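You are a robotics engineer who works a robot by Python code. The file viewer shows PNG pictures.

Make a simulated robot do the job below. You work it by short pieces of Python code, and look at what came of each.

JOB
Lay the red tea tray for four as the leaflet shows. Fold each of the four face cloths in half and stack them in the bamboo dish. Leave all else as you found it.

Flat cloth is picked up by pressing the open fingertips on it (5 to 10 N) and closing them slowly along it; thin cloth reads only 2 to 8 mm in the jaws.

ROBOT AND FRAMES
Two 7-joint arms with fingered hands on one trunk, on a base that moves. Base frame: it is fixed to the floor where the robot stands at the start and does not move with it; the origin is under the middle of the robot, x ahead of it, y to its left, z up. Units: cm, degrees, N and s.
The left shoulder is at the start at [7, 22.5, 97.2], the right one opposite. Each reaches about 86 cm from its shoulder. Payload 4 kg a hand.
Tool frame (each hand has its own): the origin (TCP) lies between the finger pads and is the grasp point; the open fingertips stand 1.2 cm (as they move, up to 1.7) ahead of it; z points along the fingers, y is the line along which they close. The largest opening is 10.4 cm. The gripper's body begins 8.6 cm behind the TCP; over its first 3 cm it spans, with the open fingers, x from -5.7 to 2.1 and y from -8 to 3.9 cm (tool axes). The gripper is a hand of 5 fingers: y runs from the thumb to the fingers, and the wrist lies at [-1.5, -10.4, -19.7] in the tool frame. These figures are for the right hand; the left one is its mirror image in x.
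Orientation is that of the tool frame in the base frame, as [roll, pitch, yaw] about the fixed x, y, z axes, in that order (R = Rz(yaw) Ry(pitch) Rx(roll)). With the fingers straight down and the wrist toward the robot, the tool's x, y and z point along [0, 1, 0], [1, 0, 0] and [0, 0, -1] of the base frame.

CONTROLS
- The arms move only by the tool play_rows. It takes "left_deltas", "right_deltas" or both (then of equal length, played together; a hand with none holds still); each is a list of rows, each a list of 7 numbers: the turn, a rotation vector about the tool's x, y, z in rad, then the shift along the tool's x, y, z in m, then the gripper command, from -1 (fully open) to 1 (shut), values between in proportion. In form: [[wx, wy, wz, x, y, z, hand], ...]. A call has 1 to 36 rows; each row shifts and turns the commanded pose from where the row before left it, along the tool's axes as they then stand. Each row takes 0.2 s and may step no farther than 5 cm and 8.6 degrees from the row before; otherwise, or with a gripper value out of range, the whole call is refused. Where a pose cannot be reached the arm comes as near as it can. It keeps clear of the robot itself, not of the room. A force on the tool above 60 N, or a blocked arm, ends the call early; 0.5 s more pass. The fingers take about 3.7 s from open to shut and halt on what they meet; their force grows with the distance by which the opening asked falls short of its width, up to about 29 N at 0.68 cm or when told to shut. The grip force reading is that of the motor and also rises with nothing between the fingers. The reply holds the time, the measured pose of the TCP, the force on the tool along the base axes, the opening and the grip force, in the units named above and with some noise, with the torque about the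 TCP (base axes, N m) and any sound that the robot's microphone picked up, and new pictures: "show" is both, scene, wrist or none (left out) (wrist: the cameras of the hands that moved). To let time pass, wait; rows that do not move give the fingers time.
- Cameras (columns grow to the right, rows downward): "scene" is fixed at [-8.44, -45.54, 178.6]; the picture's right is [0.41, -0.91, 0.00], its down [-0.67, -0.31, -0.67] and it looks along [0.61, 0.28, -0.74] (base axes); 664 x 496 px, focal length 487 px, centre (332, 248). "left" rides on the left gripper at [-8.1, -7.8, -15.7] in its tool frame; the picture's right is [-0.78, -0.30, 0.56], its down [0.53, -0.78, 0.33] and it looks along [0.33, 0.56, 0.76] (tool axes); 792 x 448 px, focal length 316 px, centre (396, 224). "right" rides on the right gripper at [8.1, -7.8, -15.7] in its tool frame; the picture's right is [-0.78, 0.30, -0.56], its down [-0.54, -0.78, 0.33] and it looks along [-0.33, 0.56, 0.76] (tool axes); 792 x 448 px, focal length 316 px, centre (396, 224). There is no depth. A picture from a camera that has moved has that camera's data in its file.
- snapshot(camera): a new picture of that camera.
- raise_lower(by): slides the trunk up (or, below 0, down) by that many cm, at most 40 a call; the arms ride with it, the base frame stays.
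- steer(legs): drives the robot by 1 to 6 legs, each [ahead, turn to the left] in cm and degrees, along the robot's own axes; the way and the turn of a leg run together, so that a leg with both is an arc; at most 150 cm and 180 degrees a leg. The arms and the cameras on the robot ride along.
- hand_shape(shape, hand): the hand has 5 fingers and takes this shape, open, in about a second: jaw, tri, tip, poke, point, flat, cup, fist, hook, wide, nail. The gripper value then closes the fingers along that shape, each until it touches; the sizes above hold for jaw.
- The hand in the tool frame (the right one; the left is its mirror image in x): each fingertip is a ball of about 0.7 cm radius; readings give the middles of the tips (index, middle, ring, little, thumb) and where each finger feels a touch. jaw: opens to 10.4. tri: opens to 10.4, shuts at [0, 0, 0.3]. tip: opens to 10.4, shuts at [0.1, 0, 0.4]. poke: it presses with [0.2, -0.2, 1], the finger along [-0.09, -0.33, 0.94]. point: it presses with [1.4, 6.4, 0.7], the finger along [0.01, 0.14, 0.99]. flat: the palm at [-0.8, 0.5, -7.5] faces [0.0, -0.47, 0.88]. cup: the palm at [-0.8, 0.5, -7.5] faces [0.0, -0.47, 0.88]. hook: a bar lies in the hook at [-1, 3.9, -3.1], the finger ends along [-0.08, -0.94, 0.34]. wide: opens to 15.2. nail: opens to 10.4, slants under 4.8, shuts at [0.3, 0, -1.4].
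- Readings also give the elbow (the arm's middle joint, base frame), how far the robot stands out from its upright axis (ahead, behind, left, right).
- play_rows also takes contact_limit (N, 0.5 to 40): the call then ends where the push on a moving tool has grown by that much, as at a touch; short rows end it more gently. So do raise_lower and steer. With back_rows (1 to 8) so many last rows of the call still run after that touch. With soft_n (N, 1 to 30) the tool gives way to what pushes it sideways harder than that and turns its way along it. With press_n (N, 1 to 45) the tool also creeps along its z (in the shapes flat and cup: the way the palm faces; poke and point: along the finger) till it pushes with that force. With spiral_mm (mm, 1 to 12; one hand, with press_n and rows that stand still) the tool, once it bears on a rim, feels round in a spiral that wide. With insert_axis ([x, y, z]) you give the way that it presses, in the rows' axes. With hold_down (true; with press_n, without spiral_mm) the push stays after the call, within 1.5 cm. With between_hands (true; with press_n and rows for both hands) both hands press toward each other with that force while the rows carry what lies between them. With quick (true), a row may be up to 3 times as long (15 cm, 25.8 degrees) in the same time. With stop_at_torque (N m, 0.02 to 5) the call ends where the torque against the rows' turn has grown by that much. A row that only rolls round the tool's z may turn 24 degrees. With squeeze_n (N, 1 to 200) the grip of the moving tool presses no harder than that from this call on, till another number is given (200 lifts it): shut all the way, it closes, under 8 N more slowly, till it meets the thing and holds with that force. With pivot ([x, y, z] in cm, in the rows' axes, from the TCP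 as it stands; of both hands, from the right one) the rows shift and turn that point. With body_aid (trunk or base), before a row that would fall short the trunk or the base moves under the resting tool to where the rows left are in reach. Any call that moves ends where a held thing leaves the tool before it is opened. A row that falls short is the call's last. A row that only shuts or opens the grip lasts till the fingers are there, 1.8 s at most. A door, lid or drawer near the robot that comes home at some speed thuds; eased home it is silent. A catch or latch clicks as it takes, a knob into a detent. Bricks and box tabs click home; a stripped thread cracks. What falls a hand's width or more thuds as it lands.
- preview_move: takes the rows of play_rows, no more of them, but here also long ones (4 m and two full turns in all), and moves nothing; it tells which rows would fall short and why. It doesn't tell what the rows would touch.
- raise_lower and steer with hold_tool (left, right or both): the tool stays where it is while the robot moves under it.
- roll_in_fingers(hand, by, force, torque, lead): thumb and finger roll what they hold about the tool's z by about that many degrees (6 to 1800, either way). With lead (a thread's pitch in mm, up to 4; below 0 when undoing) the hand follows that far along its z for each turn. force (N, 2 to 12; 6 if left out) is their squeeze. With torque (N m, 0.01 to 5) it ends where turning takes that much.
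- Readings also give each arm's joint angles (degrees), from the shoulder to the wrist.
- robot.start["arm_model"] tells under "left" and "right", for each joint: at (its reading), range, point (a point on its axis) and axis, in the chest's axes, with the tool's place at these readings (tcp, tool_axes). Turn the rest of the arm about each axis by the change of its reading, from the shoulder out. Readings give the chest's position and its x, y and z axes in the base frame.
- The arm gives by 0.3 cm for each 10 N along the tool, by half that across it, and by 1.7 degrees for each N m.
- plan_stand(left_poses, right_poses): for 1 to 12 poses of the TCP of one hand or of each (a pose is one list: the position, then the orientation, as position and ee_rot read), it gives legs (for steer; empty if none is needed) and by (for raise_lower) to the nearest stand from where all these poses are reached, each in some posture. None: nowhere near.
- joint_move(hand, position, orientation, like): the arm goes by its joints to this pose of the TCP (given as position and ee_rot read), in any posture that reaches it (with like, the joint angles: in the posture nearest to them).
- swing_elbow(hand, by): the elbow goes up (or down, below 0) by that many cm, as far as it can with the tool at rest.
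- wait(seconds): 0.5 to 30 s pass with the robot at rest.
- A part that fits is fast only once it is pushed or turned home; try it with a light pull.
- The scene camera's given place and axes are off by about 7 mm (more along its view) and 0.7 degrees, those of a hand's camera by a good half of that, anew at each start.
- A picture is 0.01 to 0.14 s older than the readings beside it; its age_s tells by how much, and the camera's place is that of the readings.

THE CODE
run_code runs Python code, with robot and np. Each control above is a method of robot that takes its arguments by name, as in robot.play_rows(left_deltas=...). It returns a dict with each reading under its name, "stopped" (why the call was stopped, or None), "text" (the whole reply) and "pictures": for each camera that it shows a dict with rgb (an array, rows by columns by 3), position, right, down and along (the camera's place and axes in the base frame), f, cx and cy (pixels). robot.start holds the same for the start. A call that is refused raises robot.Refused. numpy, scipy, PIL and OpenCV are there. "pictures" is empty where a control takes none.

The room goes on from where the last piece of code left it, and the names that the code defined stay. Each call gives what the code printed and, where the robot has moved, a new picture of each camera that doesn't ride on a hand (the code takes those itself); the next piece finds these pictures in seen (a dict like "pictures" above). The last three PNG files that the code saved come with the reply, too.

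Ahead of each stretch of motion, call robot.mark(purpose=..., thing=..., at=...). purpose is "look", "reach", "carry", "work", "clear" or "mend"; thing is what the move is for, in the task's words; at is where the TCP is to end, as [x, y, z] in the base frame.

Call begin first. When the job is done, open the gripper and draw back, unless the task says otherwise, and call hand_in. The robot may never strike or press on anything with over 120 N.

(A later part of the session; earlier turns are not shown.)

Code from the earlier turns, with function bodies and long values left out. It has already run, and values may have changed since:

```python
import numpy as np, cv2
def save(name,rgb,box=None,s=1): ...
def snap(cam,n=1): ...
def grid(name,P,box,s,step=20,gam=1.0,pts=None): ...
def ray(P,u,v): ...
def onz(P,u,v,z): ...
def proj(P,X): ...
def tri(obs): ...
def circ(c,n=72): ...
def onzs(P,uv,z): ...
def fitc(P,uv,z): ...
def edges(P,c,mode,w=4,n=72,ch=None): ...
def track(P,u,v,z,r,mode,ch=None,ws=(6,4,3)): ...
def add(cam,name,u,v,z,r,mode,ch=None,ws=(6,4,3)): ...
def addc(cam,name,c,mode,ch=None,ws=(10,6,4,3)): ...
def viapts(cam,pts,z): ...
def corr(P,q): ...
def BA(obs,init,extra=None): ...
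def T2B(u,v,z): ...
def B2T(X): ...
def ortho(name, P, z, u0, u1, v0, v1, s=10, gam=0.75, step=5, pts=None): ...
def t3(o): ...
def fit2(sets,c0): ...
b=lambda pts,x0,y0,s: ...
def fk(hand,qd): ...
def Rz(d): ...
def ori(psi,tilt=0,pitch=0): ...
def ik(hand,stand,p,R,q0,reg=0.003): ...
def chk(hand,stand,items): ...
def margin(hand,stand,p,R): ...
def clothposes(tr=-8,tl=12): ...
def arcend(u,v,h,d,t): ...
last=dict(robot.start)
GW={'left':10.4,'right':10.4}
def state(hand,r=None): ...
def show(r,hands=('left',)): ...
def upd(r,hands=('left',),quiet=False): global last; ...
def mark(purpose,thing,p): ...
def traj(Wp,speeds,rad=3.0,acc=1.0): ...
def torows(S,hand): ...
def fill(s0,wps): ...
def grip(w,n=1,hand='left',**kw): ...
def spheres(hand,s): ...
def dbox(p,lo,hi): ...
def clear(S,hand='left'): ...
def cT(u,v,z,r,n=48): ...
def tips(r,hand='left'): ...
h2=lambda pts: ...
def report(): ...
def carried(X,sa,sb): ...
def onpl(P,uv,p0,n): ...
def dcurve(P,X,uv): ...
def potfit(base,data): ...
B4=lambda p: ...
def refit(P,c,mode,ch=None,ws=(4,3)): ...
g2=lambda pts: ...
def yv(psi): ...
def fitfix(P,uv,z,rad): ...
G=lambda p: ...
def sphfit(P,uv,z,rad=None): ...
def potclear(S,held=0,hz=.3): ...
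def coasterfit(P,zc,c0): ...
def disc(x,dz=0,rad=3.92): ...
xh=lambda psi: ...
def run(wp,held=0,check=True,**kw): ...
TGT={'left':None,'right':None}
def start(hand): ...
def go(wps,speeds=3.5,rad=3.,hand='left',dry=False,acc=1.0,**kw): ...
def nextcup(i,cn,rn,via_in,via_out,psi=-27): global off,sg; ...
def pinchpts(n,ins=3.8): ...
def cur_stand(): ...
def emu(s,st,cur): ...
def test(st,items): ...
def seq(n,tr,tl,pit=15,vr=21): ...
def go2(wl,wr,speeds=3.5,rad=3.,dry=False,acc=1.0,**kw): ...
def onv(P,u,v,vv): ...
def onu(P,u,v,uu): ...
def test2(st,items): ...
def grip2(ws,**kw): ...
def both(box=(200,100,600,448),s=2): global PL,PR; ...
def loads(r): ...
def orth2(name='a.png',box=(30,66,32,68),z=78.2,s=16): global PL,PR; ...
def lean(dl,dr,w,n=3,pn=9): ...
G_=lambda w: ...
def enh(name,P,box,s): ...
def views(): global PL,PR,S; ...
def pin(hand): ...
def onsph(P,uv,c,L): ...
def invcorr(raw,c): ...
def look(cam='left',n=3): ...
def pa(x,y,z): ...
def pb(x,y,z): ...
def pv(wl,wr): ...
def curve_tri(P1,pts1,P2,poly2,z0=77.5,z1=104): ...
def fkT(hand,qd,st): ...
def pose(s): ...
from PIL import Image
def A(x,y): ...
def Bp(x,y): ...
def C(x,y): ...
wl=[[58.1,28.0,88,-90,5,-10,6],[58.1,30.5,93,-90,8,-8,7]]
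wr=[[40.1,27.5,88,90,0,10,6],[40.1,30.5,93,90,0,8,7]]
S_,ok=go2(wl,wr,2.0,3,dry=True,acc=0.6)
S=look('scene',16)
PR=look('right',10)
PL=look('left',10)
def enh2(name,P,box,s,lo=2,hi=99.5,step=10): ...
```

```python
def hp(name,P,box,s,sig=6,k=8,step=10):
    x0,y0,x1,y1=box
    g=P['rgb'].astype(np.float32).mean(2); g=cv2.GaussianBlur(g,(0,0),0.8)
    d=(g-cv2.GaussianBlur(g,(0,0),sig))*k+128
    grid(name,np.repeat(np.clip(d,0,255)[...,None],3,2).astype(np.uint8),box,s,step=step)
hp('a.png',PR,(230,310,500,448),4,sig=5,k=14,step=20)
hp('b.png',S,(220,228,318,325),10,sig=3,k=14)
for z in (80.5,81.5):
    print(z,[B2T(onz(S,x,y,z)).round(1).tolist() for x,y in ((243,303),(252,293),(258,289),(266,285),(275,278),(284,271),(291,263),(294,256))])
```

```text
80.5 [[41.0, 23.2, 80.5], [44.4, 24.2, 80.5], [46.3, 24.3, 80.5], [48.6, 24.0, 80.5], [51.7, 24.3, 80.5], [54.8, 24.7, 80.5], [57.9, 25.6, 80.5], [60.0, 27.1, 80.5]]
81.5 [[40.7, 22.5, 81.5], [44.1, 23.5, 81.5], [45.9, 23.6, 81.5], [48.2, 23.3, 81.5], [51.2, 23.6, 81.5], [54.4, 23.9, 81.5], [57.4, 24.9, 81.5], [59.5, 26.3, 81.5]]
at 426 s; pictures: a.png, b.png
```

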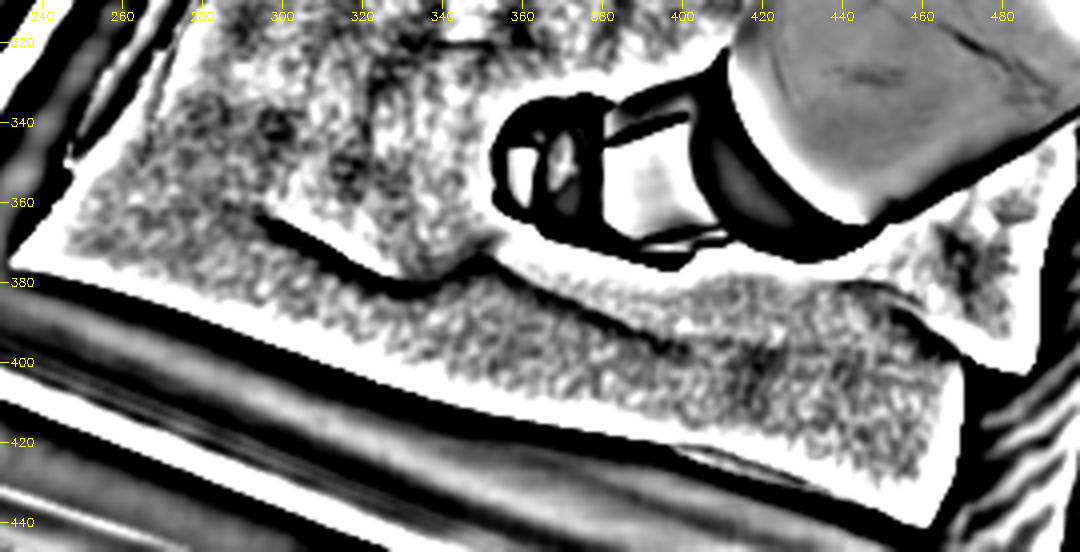

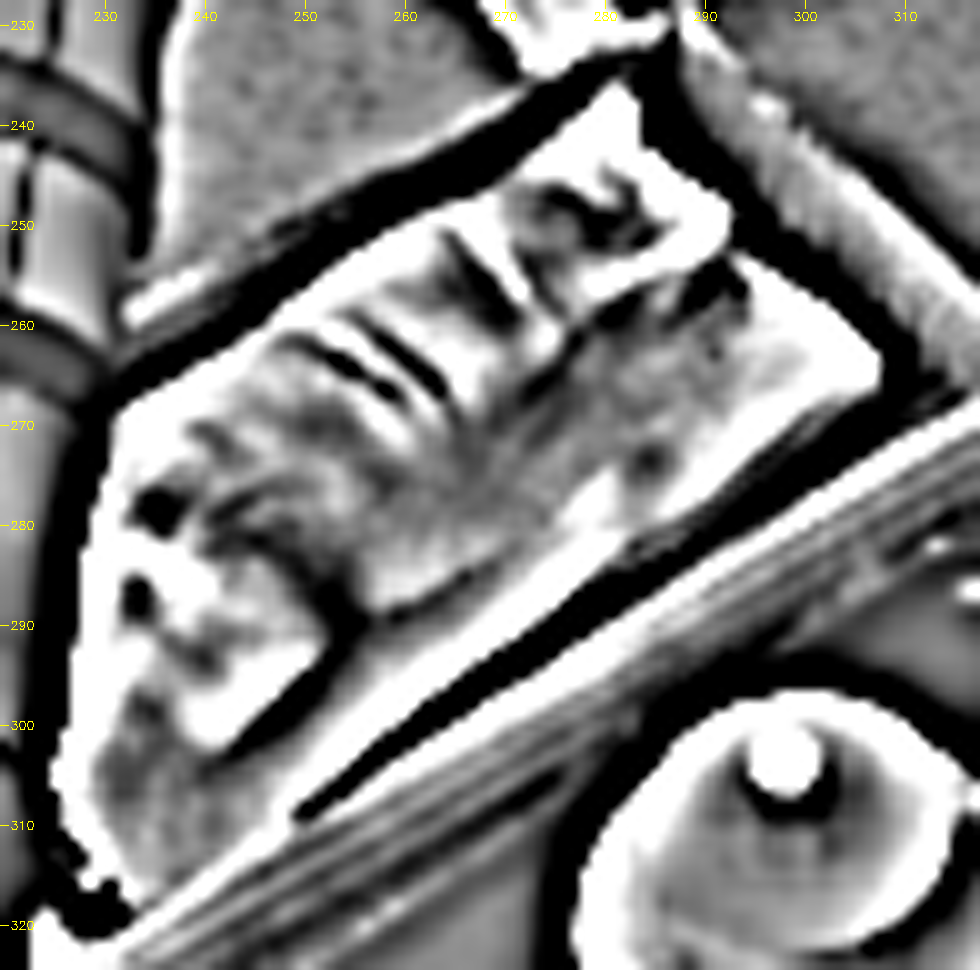

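```python
w0=4.2; vt=26.3+w0/2+0.7
mark('reach','white face cloth',(56.3,vt,81.8))
wp=[[56.3,vt,86,-90,4,-1,w0],[56.3,vt,81.9,-90,4,-1,w0]]
go(wp,[2.5,1.5],2,hand='left',dry=True)
print(robot.preview_move(left_deltas=torows(np.array([start('left'),[56.3,vt-1.5,81,-90,4,-1,7]]),'left'))['text'])
r=go(wp,[2.5,1.5],2,hand='left',acc=0.7)
views()
```

```text
8 every row is in reach
left fingertips at the last pose, as now bent (base frame): [[61.0, -0.6, 81.5], [62.6, -1.3, 81.7], [64.1, -2.0, 82.2], [65.2, -2.7, 83.6], [65.1, 6.9, 81.5]]
every row is in reach
left fingertips at the last pose, as now bent (base frame): [[60.4, -1.9, 80.7], [61.9, -2.6, 80.8], [63.5, -3.3, 81.3], [64.6, -4.0, 82.7], [64.5, 5.5, 80.7]]
t 428.7 stopped: None
left [ 56.33  29.08  81.91 -90.21   4.1   -1.  ] w 4.12 gf 0.0 F [ 1.2 -0.2  0. ] el [ 56.  71. 102.] q [97.6, -1.9, -92.0, 81.0, 91.4, -51.2, 3.8]
   left joints allow a turn about the tool's z of : [60.0, -40.0]
   stops so far : 2
at 429 s; pictures: scene, a.png, b.png, c.png
```

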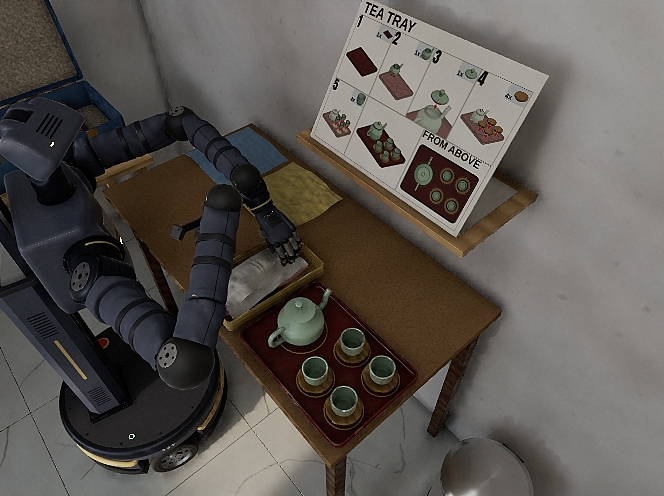

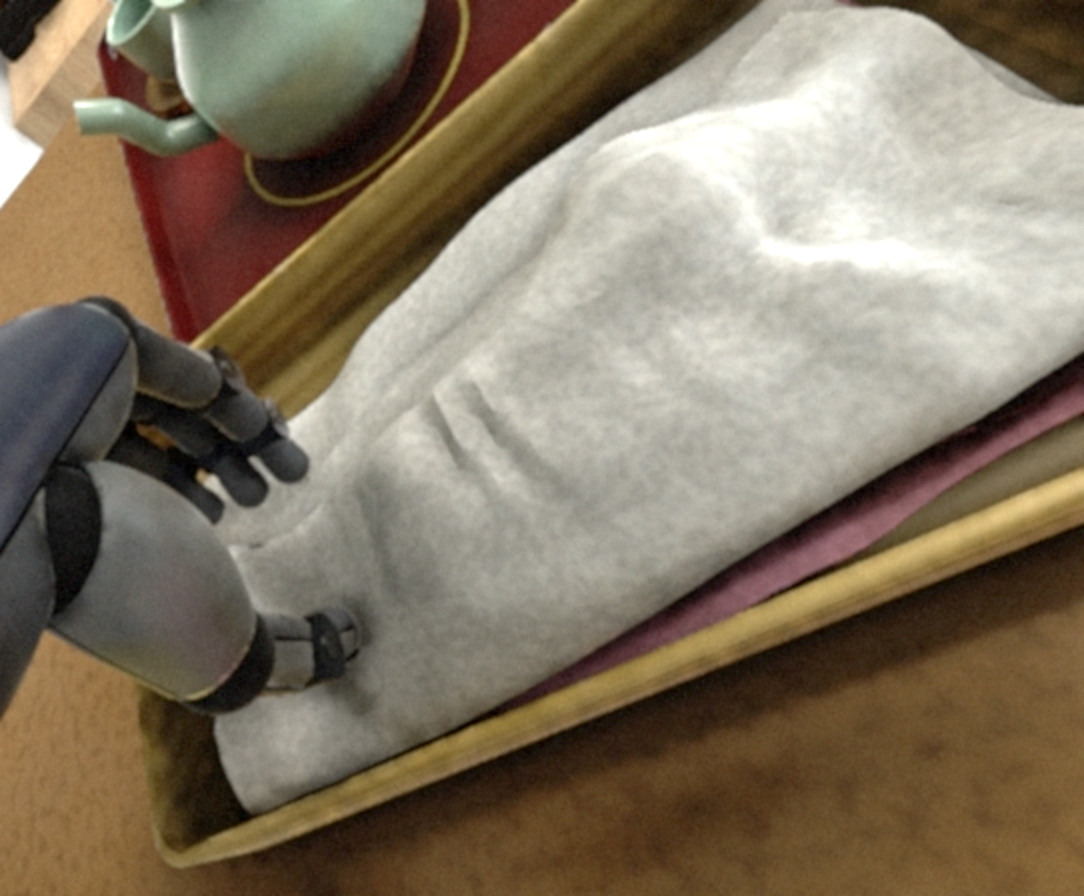

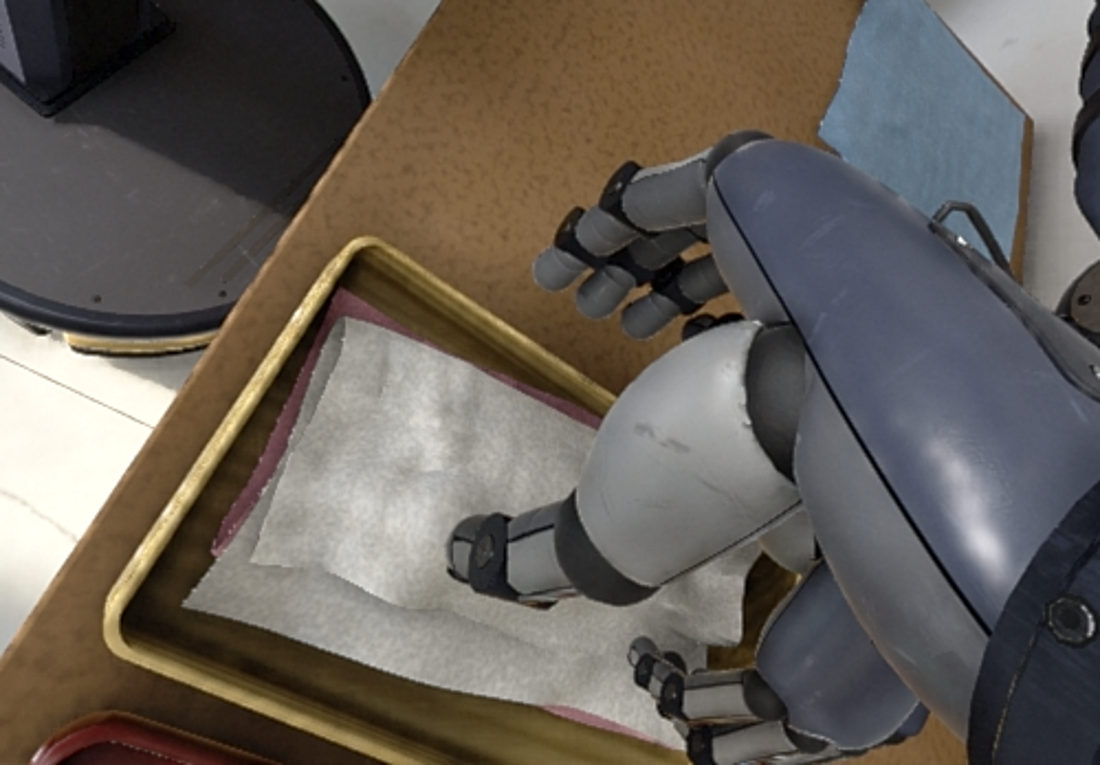

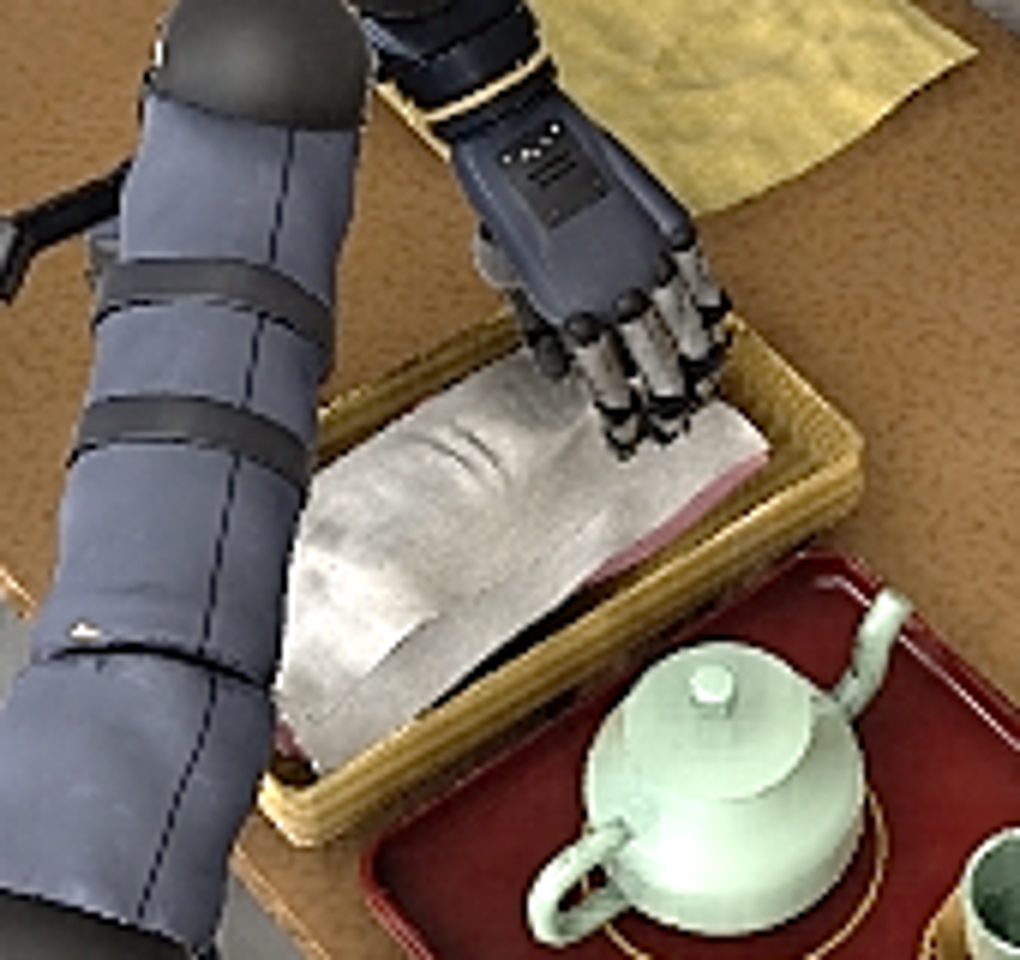

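```python
mark('work','white face cloth',(56.3,vt-1.5,81))
g=lambda w: float(np.clip(1-2*w/10.4,-1,1))
r=robot.play_rows(left_deltas=[[0,0,0,0,0,0,g(4.2)]]*4,press_n=5); upd(r,('left',)); TGT['left']=None
rows=[[0,0,0,0,0.0025,0,g(4.2+0.5*(i+1))] for i in range(6)]
r=robot.play_rows(left_deltas=rows,press_n=5); GW['left']=7.2; upd(r,('left',)); TGT['left']=None
views()
```

```text
t 429.9 stopped: None
left [ 56.41  29.1   80.98 -90.21   4.1   -0.9 ] w 4.14 gf 0.1 F [-0.5 -0.6 -0.3] el [ 56.  71. 101.] q [96.8, -2.0, -92.6, 81.0, 90.6, -50.6, 3.9]
   left_mean force : [0.16, -0.28, -0.49]
   right_mean force : [-0.39, 0.32, -0.03]
   left joints allow a turn about the tool's z of : [60.0, -40.0]
   stops so far : 2
t 431.7 stopped: None
left [ 56.47  27.47  79.89 -90.31   4.2   -0.8 ] w 7.13 gf 0.0 F [ 0.4 -1.5  4.3] el [ 56.  69. 100.] q [95.4, -5.0, -93.0, 77.0, 90.2, -50.2, 2.7]
   left joints allow a turn about the tool's z of : [50.0, -40.0]
   stops so far : 2
at 432 s; pictures: scene, a.png, b.png, c.png
```

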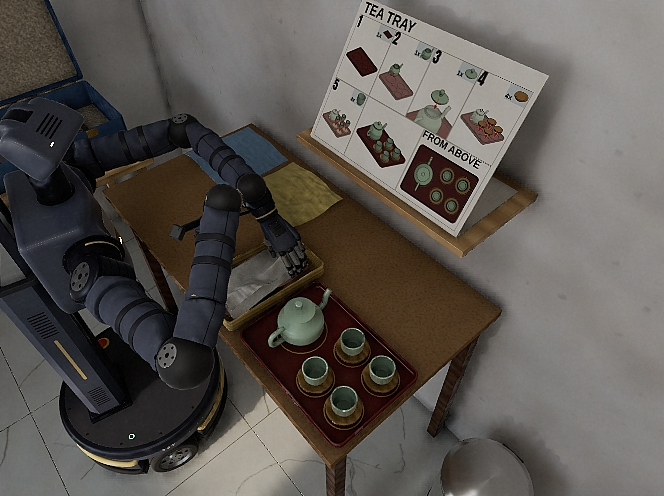

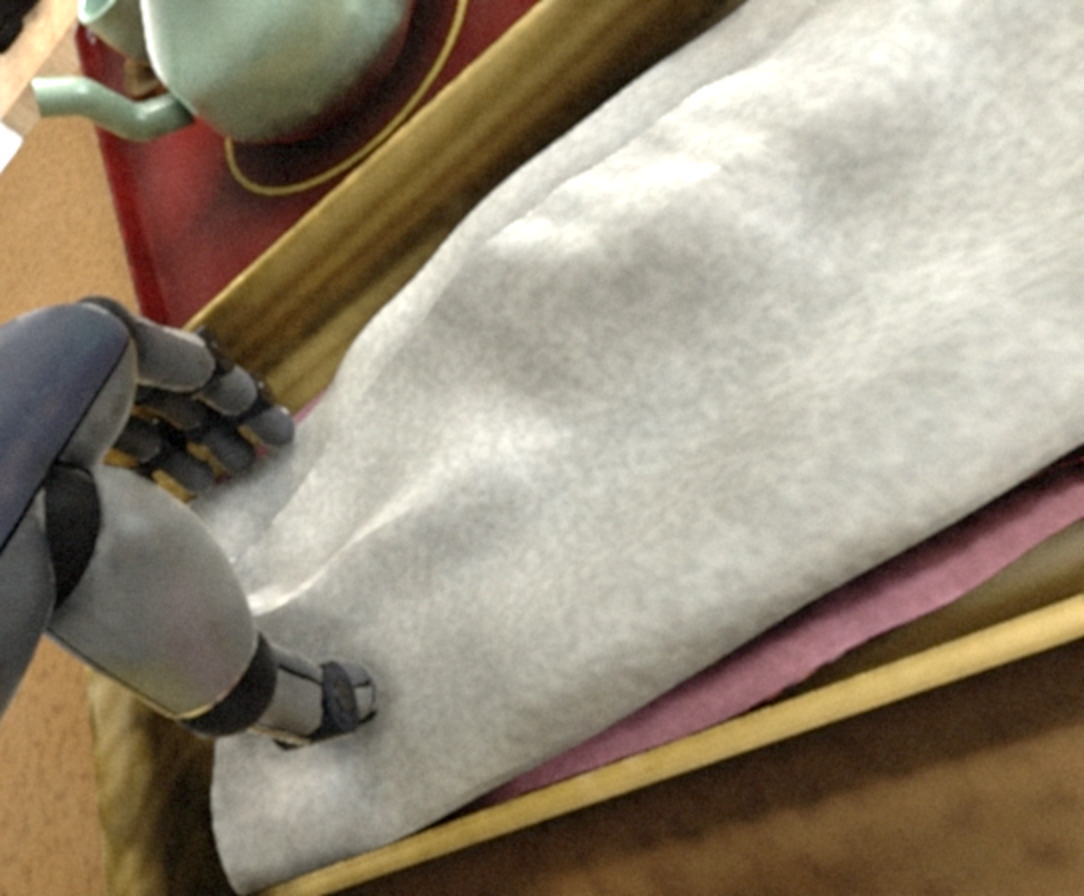

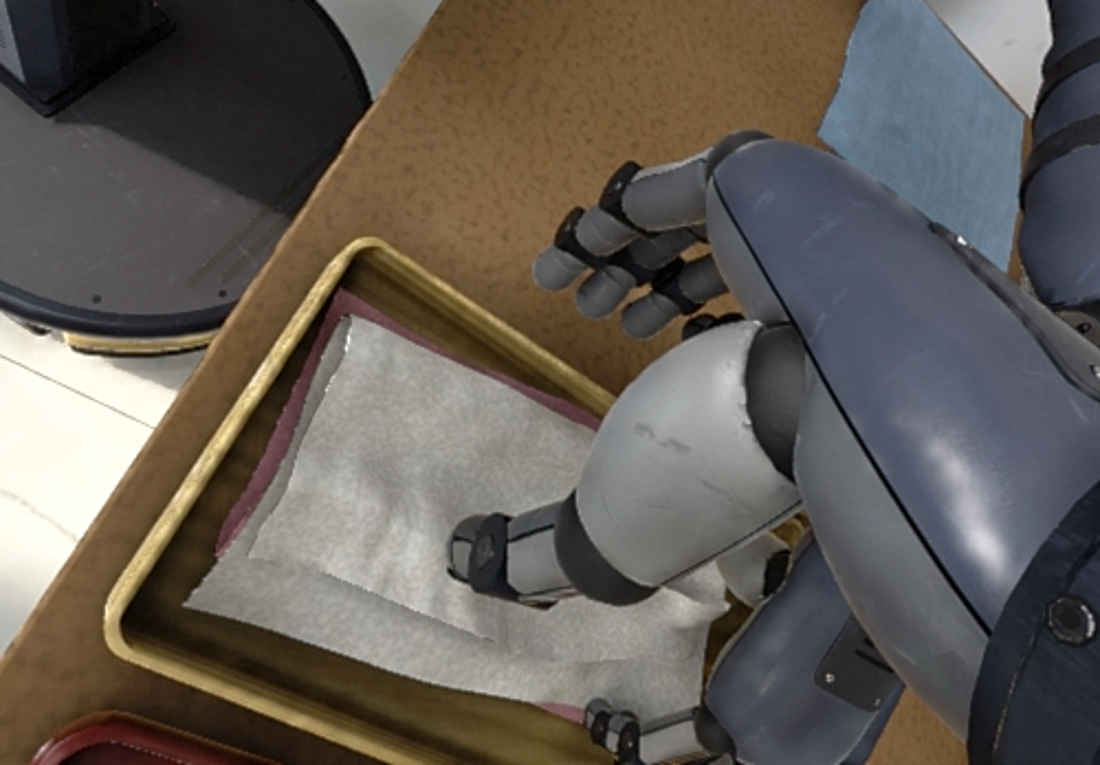

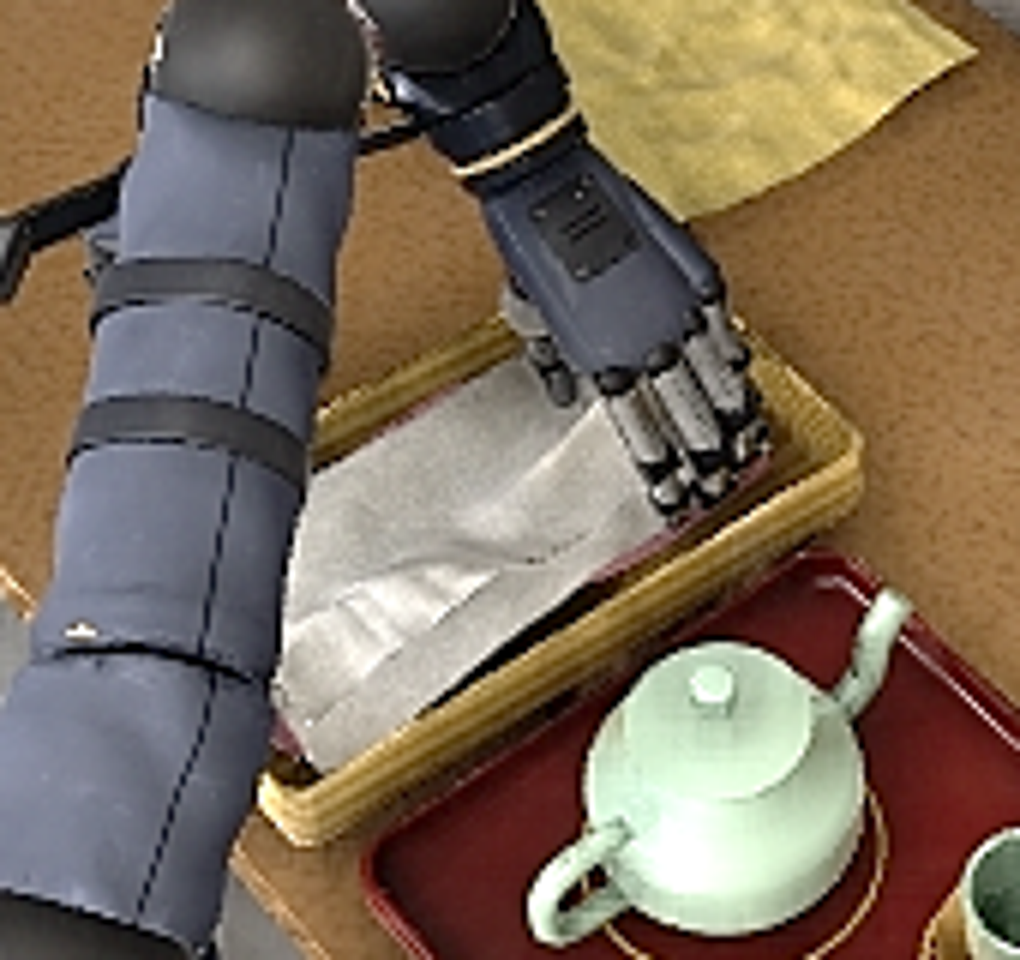

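```python
PL=look('left',8)
enh2('a.png',PL,(340,170,520,380),5,lo=35,step=20)
for z in (79.3,80,80.8):
    print(z,[B2T(onz(*A(x,y),z)).round(1)[:2].tolist() for x,y in ((345,410),(320,455),(272,520),(250,555))],'crest',[B2T(onz(*A(x,y),z+1)).round(1)[:2].tolist() for x,y in ((255,605),(310,585),(390,515))])
    print('  R',[B2T(onz(*Bp(x,y),z)).round(1)[:2].tolist() for x,y in ((250,557),(490,640),(560,660),(620,660))])
print(t3([A(255,607),Bp(727,608)]))
print(last['left_fingertips'], [k for k in last if 'touch' in k])
print(last['text'])
```

```text
79.3 [[53.4, 24.2], [54.8, 25.0], [57.3, 25.9], [58.5, 26.5]] crest [[58.1, 28.7], [56.1, 29.1], [53.1, 28.6]]
  R [[38.1, 23.4], [49.3, 24.1], [53.1, 24.5], [56.4, 25.6]]
80 [[53.1, 24.7], [54.4, 25.5], [56.8, 26.4], [58.0, 27.0]] crest [[57.6, 29.0], [55.7, 29.4], [52.8, 29.0]]
  R [[38.0, 23.4], [48.9, 24.1], [52.6, 24.5], [55.9, 25.6]]
80.8 [[52.8, 25.3], [54.1, 26.1], [56.3, 26.9], [57.4, 27.5]] crest [[57.0, 29.4], [55.2, 29.8], [52.5, 29.4]]
  R [[37.8, 23.5], [48.4, 24.1], [52.1, 24.5], [55.2, 25.6]]
(array([57.2, 29.6, 83.2]), [array([-19.7,   0.4]), array([-8.4, -6. ])])
[[-0.61, 4.28, 0.43], [1.14, 4.3, 0.43], [2.75, 4.46, -0.01], [4.15, 4.48, -1.29], [0.13, -4.35, 0.25]] []
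time: 431.7
left_position: [62.78, 1.48, 79.89]
left_ee_rot: [179.2, -4.2, -24.9]
left_force: [-0.3, -1.5, 4.3]
left_wrist_torque: [0.31, 0.17, 0.1]
left_width: 7.13
left_grasp_force: 0.0
left_shape: jaw
left_fingertips: [[-0.61, 4.28, 0.43], [1.14, 4.3, 0.43], [2.75, 4.46, -0.01], [4.15, 4.48, -1.29], [0.13, -4.35, 0.25]]
left_joint angles: [95.4, -5.0, -93.0, 77.0, 90.2, -50.2, 2.7]
left_elbow: [79.6, 39.7, 100.5]
right_position: [49.12, 11.05, 93.06]
right_ee_rot: [-171.9, -0.2, 155.4]
right_force: [-0.4, 0.5, -0.1]
right_wrist_torque: [-0.27, -0.18, -0.08]
right_width: 7.13
right_grasp_force: 0.0
right_shape: jaw
right_fingertips: [[0.59, 4.22, 0.4], [-1.11, 4.3, 0.38], [-2.72, 4.19, 0.08], [-4.28, 4.0, -1.19], [-0.01, -4.32, 0.29]]
right_joint angles: [127.7, 73.9, -97.0, 126.0, 136.4, -86.1, -42.5]
right_elbow: [19.3, -5.1, 104.1]
left joints allow a turn about the tool's z of: [50.0, -40.0]
trunk travel left (down, up): [-47.1, 46.9]
robot x, y, heading: [36.66, 48.07, -35.3]
stands out: [54.0, 27.0, 31.0, 61.0]
chest position: [37.02, 48.0, 97.53]
chest axes: [[0.8187, -0.5742, 0.0003], [0.5742, 0.8187, 0.0003], [-0.0004, -0.0001, 1.0]]
stops so far: 2
at 432 s; pictures: a.png
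```

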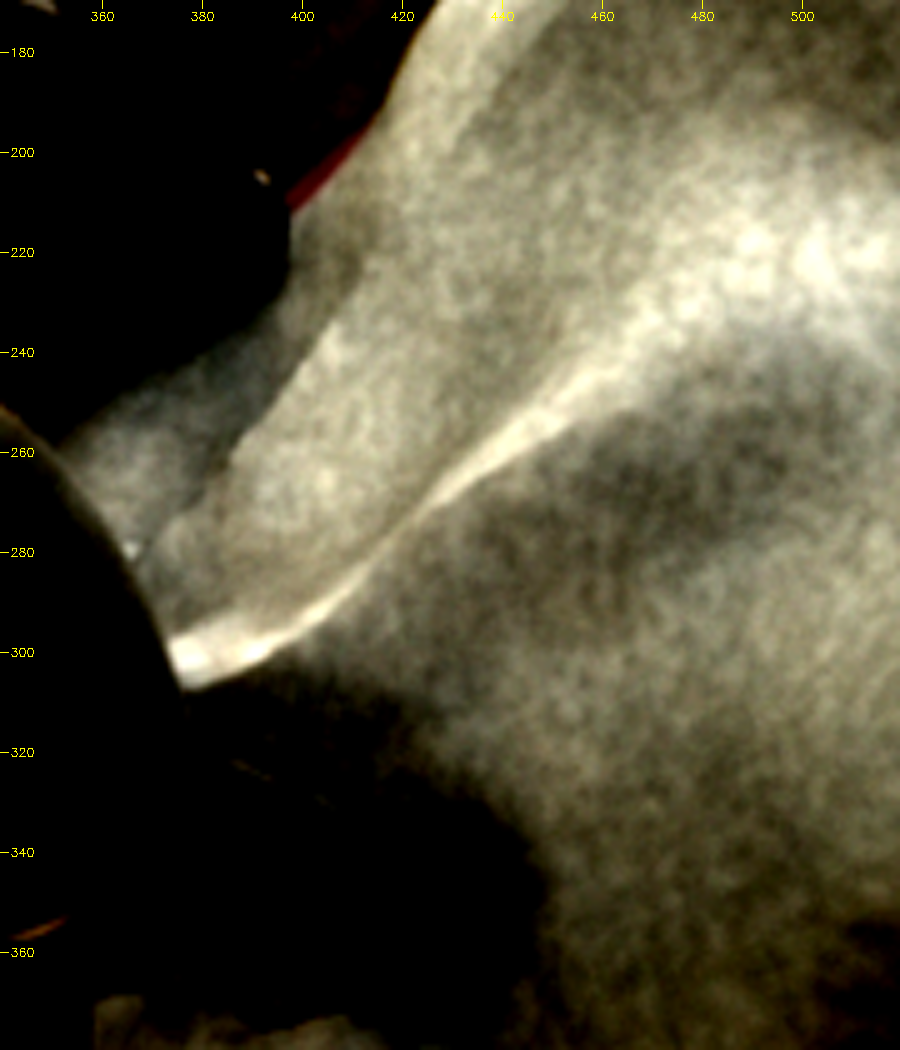

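```python
s0=state('left'); print(s0)
def thumb_off(w): return np.array([0.13,-(w/2+0.79),0.27])
th=s0[:3]+ori(*s0[3:6])@thumb_off(7.13); print(th)
def st(w,pitch,dz=0.): return np.r_[th+[0,0,dz]-ori(-90,4,pitch)@thumb_off(w),-90,4,pitch,w]
seq=[(7.1,-4,.15),(7.1,-9,.2),(6.9,-13,.2),(6.4,-14.5,.2),(5.9,-15.5,.2),(5.4,-16.5,.2),(4.9,-17.5,.2),(4.4,-18,.2),(3.9,-18,.2),(3.4,-17,.2),(3.3,-13,.2),(3.3,-8,.15),(3.3,-3,.1),(3.3,-0.5,.05)]
SS=np.array([s0]+[st(*a) for a in seq]); print(SS.round(1))
rows=torows(SS,'left'); print(robot.preview_move(left_deltas=rows)['text'])
mark('mend','white face cloth',SS[-1])
r=robot.play_rows(left_deltas=rows); GW['left']=3.3; upd(r,('left',)); TGT['left']=None
views()
```

```text
[ 56.47130745  27.46834968  79.89       -90.31159531   4.2         -0.8          7.2       ]
[56.64884287 31.81825422 79.5696303 ]
[[ 56.5  27.5  79.9 -90.3   4.2  -0.8   7.2]
 [ 56.5  27.5  80.3 -90.    4.   -4.    7.1]
 [ 56.5  27.6  80.7 -90.    4.   -9.    7.1]
 [ 56.4  27.7  81.  -90.    4.  -13.    6.9]
 [ 56.4  28.   81.  -90.    4.  -14.5   6.4]
 [ 56.4  28.3  81.  -90.    4.  -15.5   5.9]
 [ 56.4  28.5  81.  -90.    4.  -16.5   5.4]
 [ 56.4  28.8  81.  -90.    4.  -17.5   4.9]
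 [ 56.4  29.1  80.9 -90.    4.  -18.    4.4]
 [ 56.4  29.3  80.9 -90.    4.  -18.    3.9]
 [ 56.5  29.5  80.7 -90.    4.  -17.    3.4]
 [ 56.5  29.5  80.6 -90.    4.  -13.    3.3]
 [ 56.5  29.4  80.3 -90.    4.   -8.    3.3]
 [ 56.5  29.4  80.1 -90.    4.   -3.    3.3]
 [ 56.5  29.4  79.9 -90.    4.   -0.5   3.3]]
every row is in reach
left fingertips at the last pose, as now bent (base frame): [[61.4, -0.4, 79.3], [62.9, -1.1, 79.4], [64.4, -1.9, 79.9], [65.6, -2.4, 81.3], [65.6, 7.3, 79.4]]
t 435.1 stopped: None
left [ 56.45  29.42  79.98 -90.01   3.9   -0.6 ] w 3.4 gf 0.0 F [ 1.2 -0.7  4.5] el [ 56.  71. 101.] q [95.7, -1.6, -93.0, 81.4, 89.5, -50.4, 4.4]
   left joints allow a turn about the tool's z of : [60.0, -50.0]
   stops so far : 2
at 435 s; pictures: scene, a.png, b.png, c.png
```

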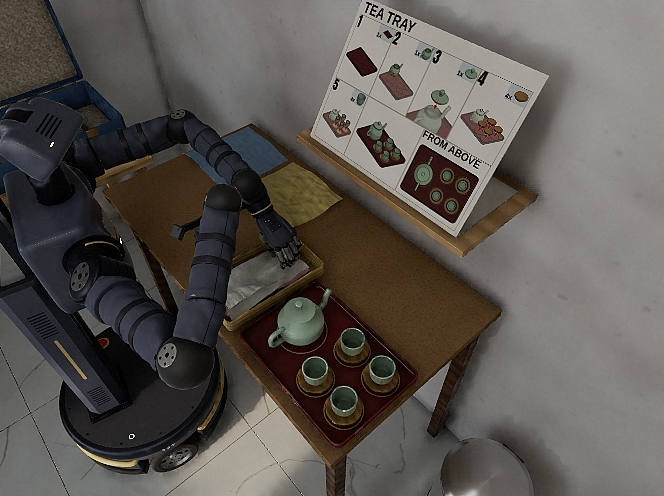

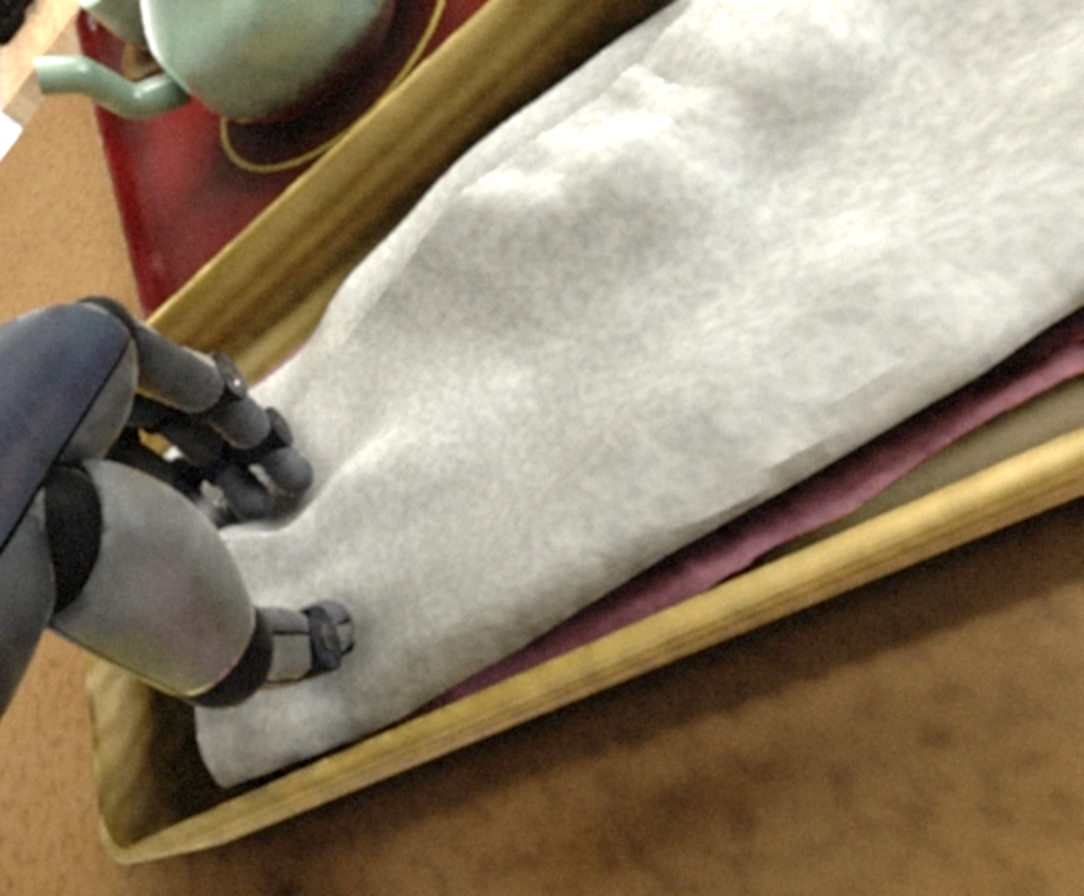

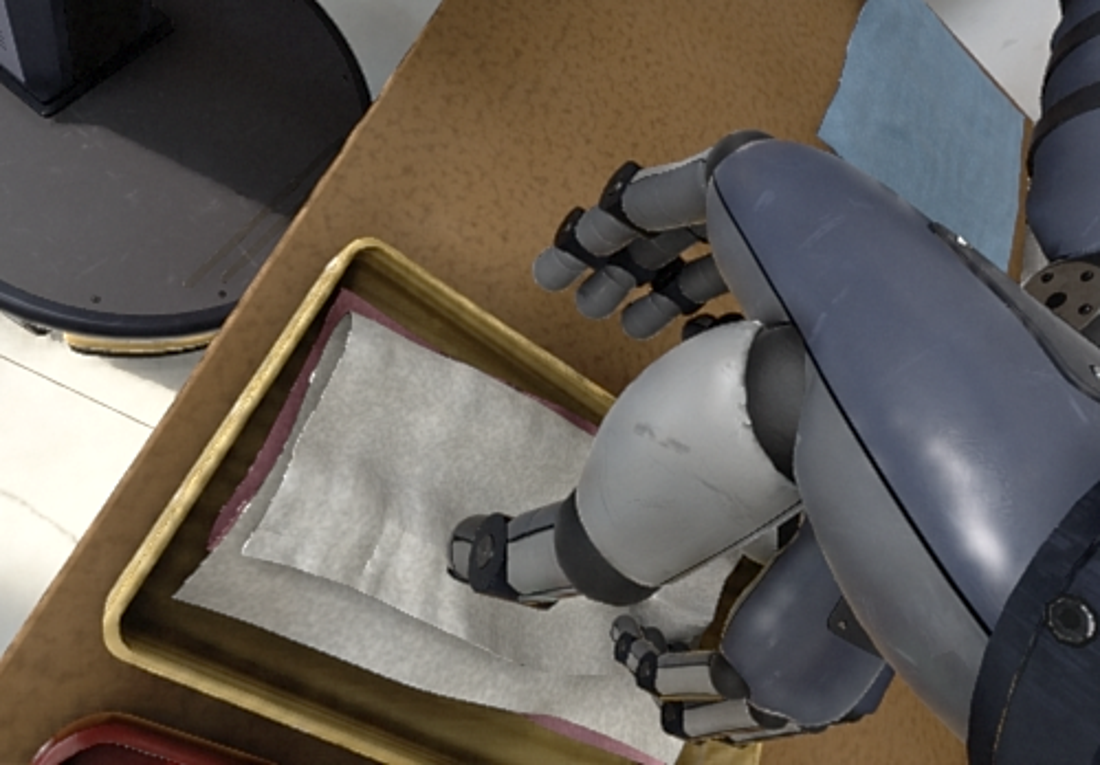

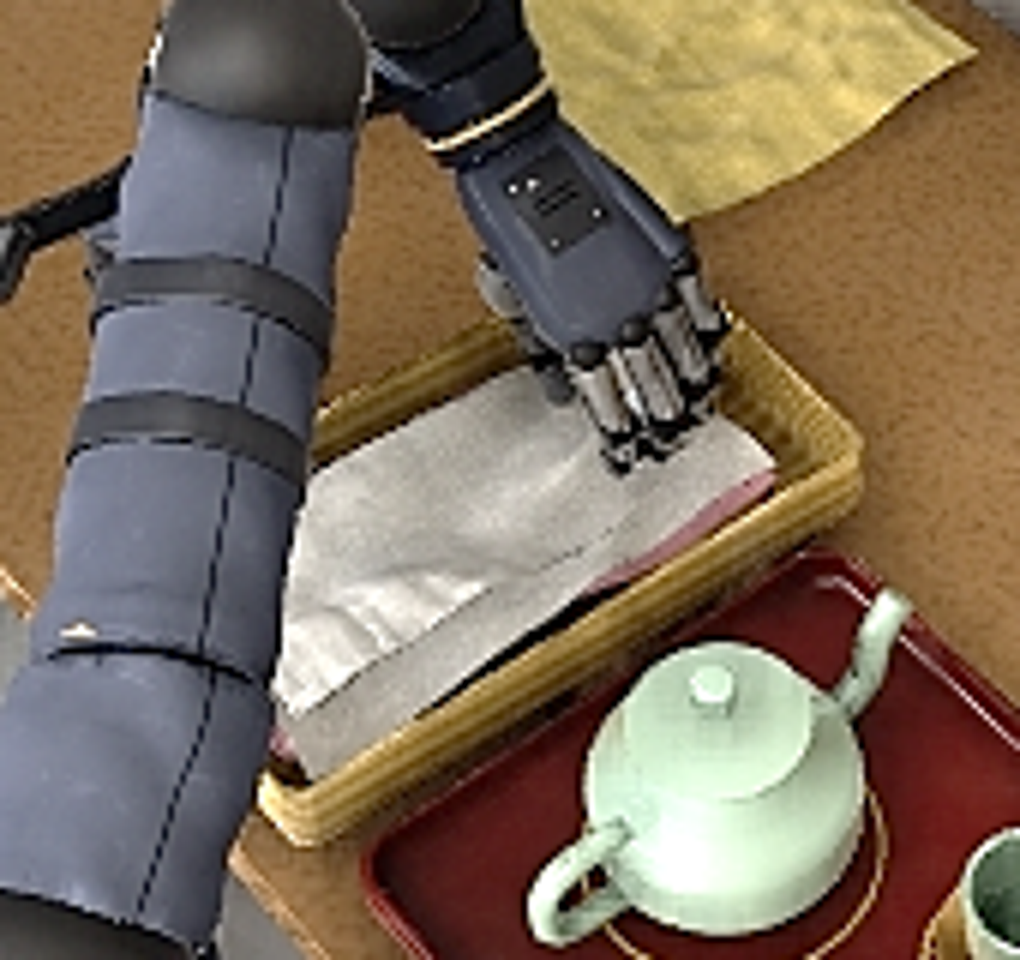

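```python
mark('work','white face cloth',(56.5,28.1,80))
rows=[[0,0,0,0,0.0025,0,g(3.4+0.5*(i+1))] for i in range(5)]+[[0,0,0,0,0,0,g(5.9)]]
r=robot.play_rows(left_deltas=rows,press_n=5); GW['left']=5.9; upd(r,('left',)); TGT['left']=None
views()
```

```text
t 436.9 stopped: None
left [ 56.48  28.22  79.9  -89.81   4.    -0.8 ] w 6.26 gf 18.6 F [1.5 0.1 5.4] el [ 56.  70. 100.] q [95.2, -3.6, -92.8, 78.8, 89.5, -50.5, 3.8]
   left joints allow a turn about the tool's z of : [50.0, -40.0]
   stops so far : 2
at 438 s; pictures: scene, a.png, b.png, c.png
```

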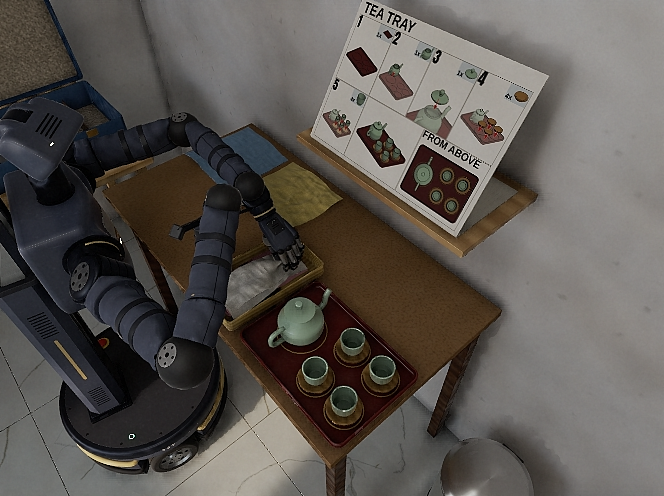

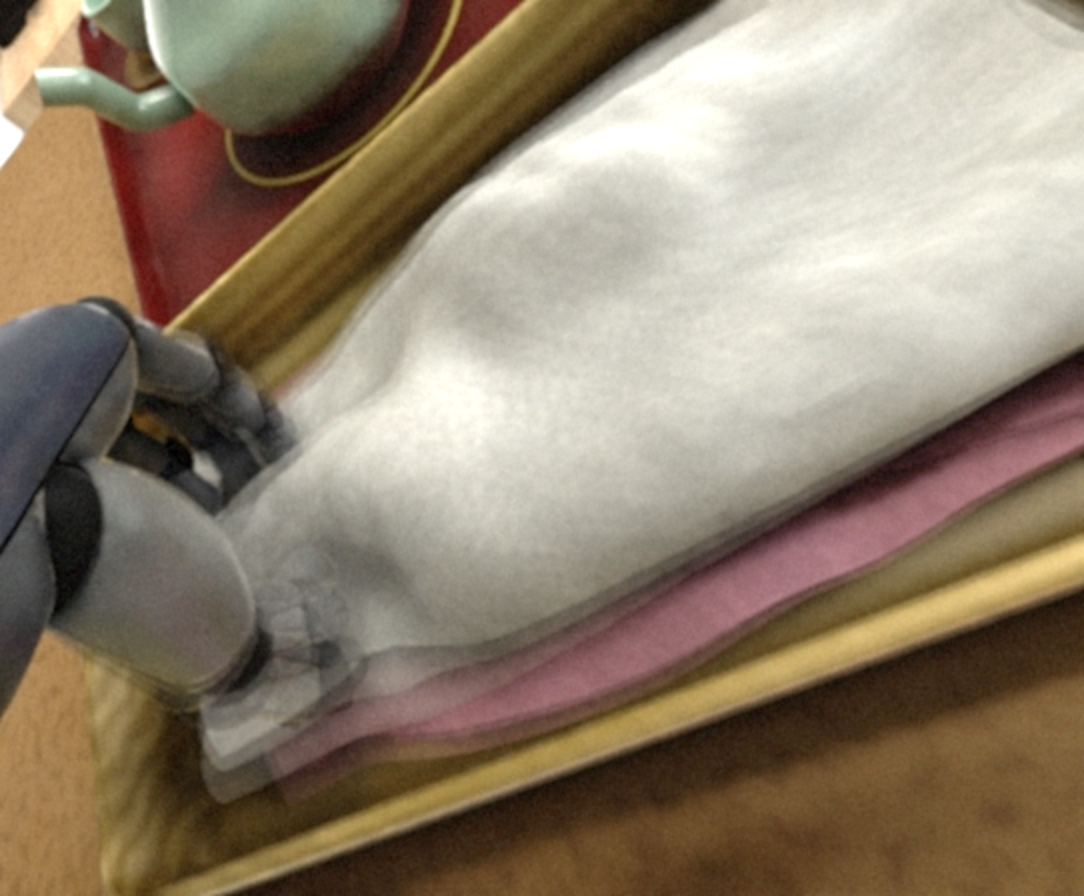

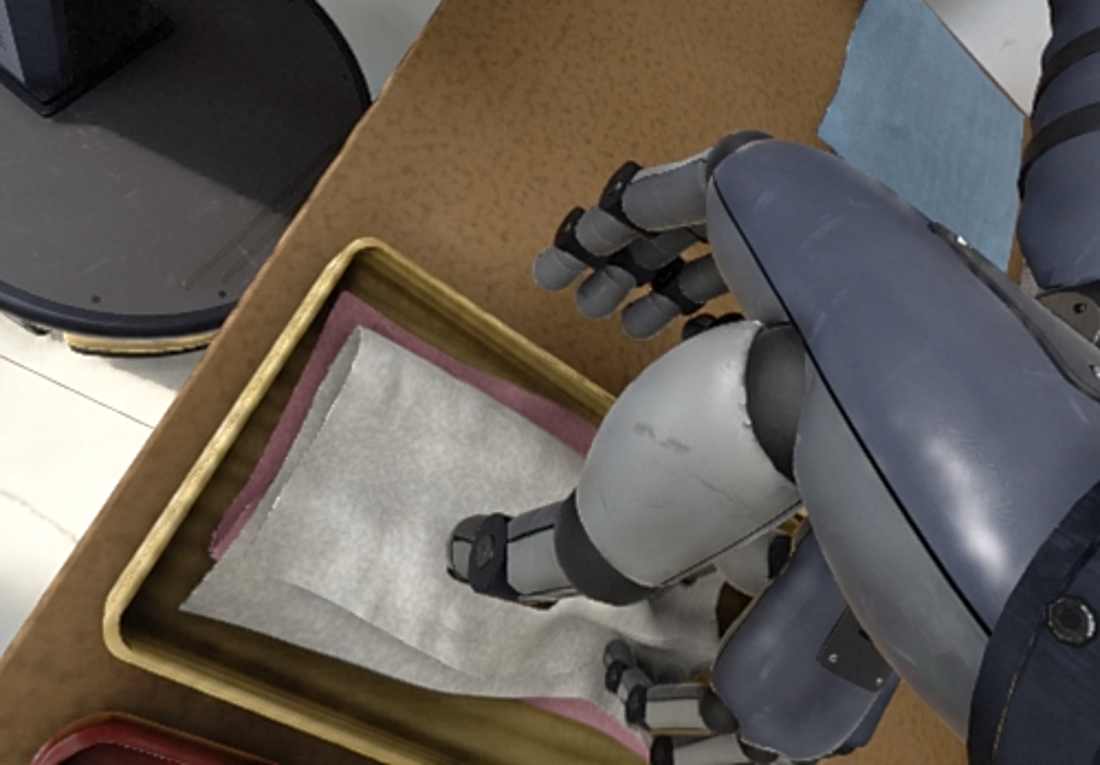

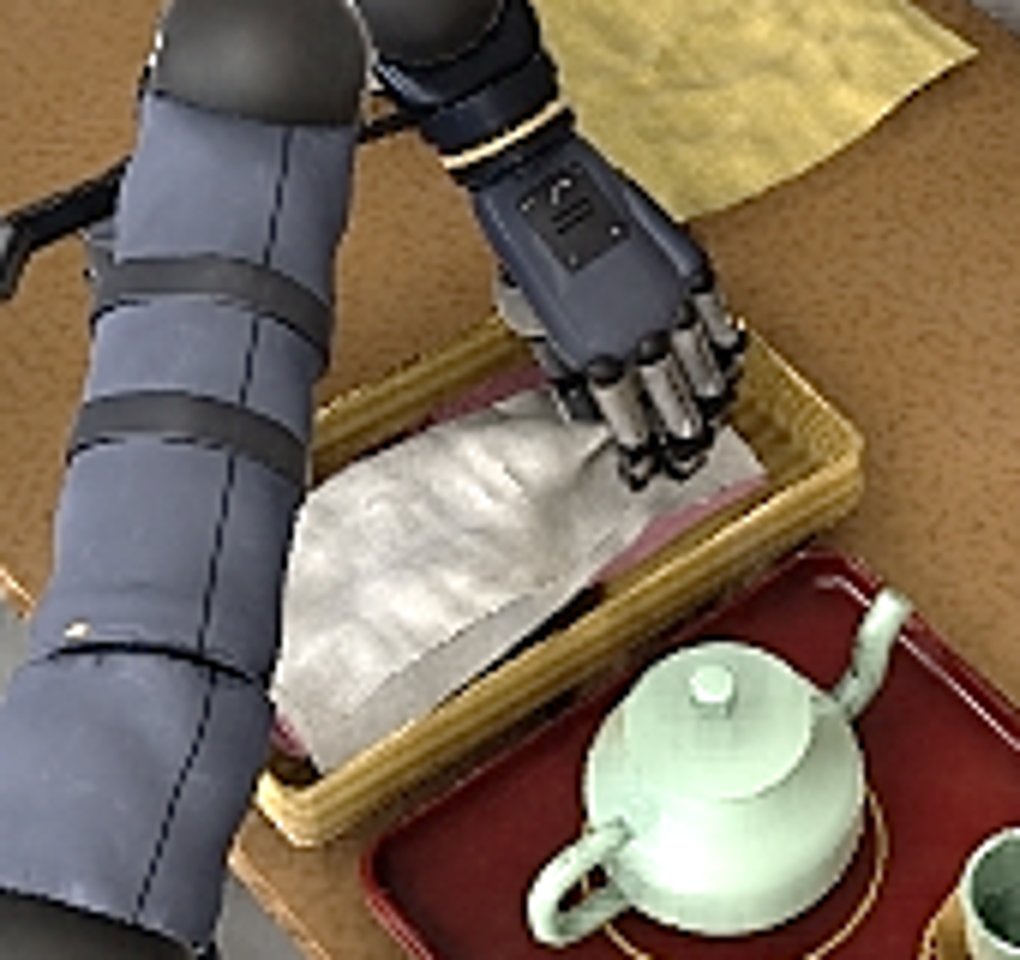

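```python
r=robot.wait(seconds=0.5); upd(r,('left',)); print(r['left_fingertips'], r['left_width'])
print([l for l in r['text'].split('\n') if 'touch' in l])
views()
```

```text
t 438.5 stopped: None
left [ 56.43  28.13  79.94 -89.81   3.9   -1.1 ] w 3.06 gf 0.2 F [ 1.2 -1.6  5.5] el [ 56.  70. 100.] q [95.2, -3.6, -92.7, 78.8, 89.4, -50.2, 3.8]
   left_mean force : [0.35, -1.87, 5.55]
   right_mean force : [-0.14, 0.42, -0.05]
   stops so far : 2
[[-0.54, 2.18, 0.39], [1.12, 2.49, 0.41], [2.79, 1.78, 0.14], [4.27, 2.02, -1.33], [-0.06, -1.9, 0.24]] 3.06
[]
at 438 s; pictures: scene, a.png, b.png, c.png
```

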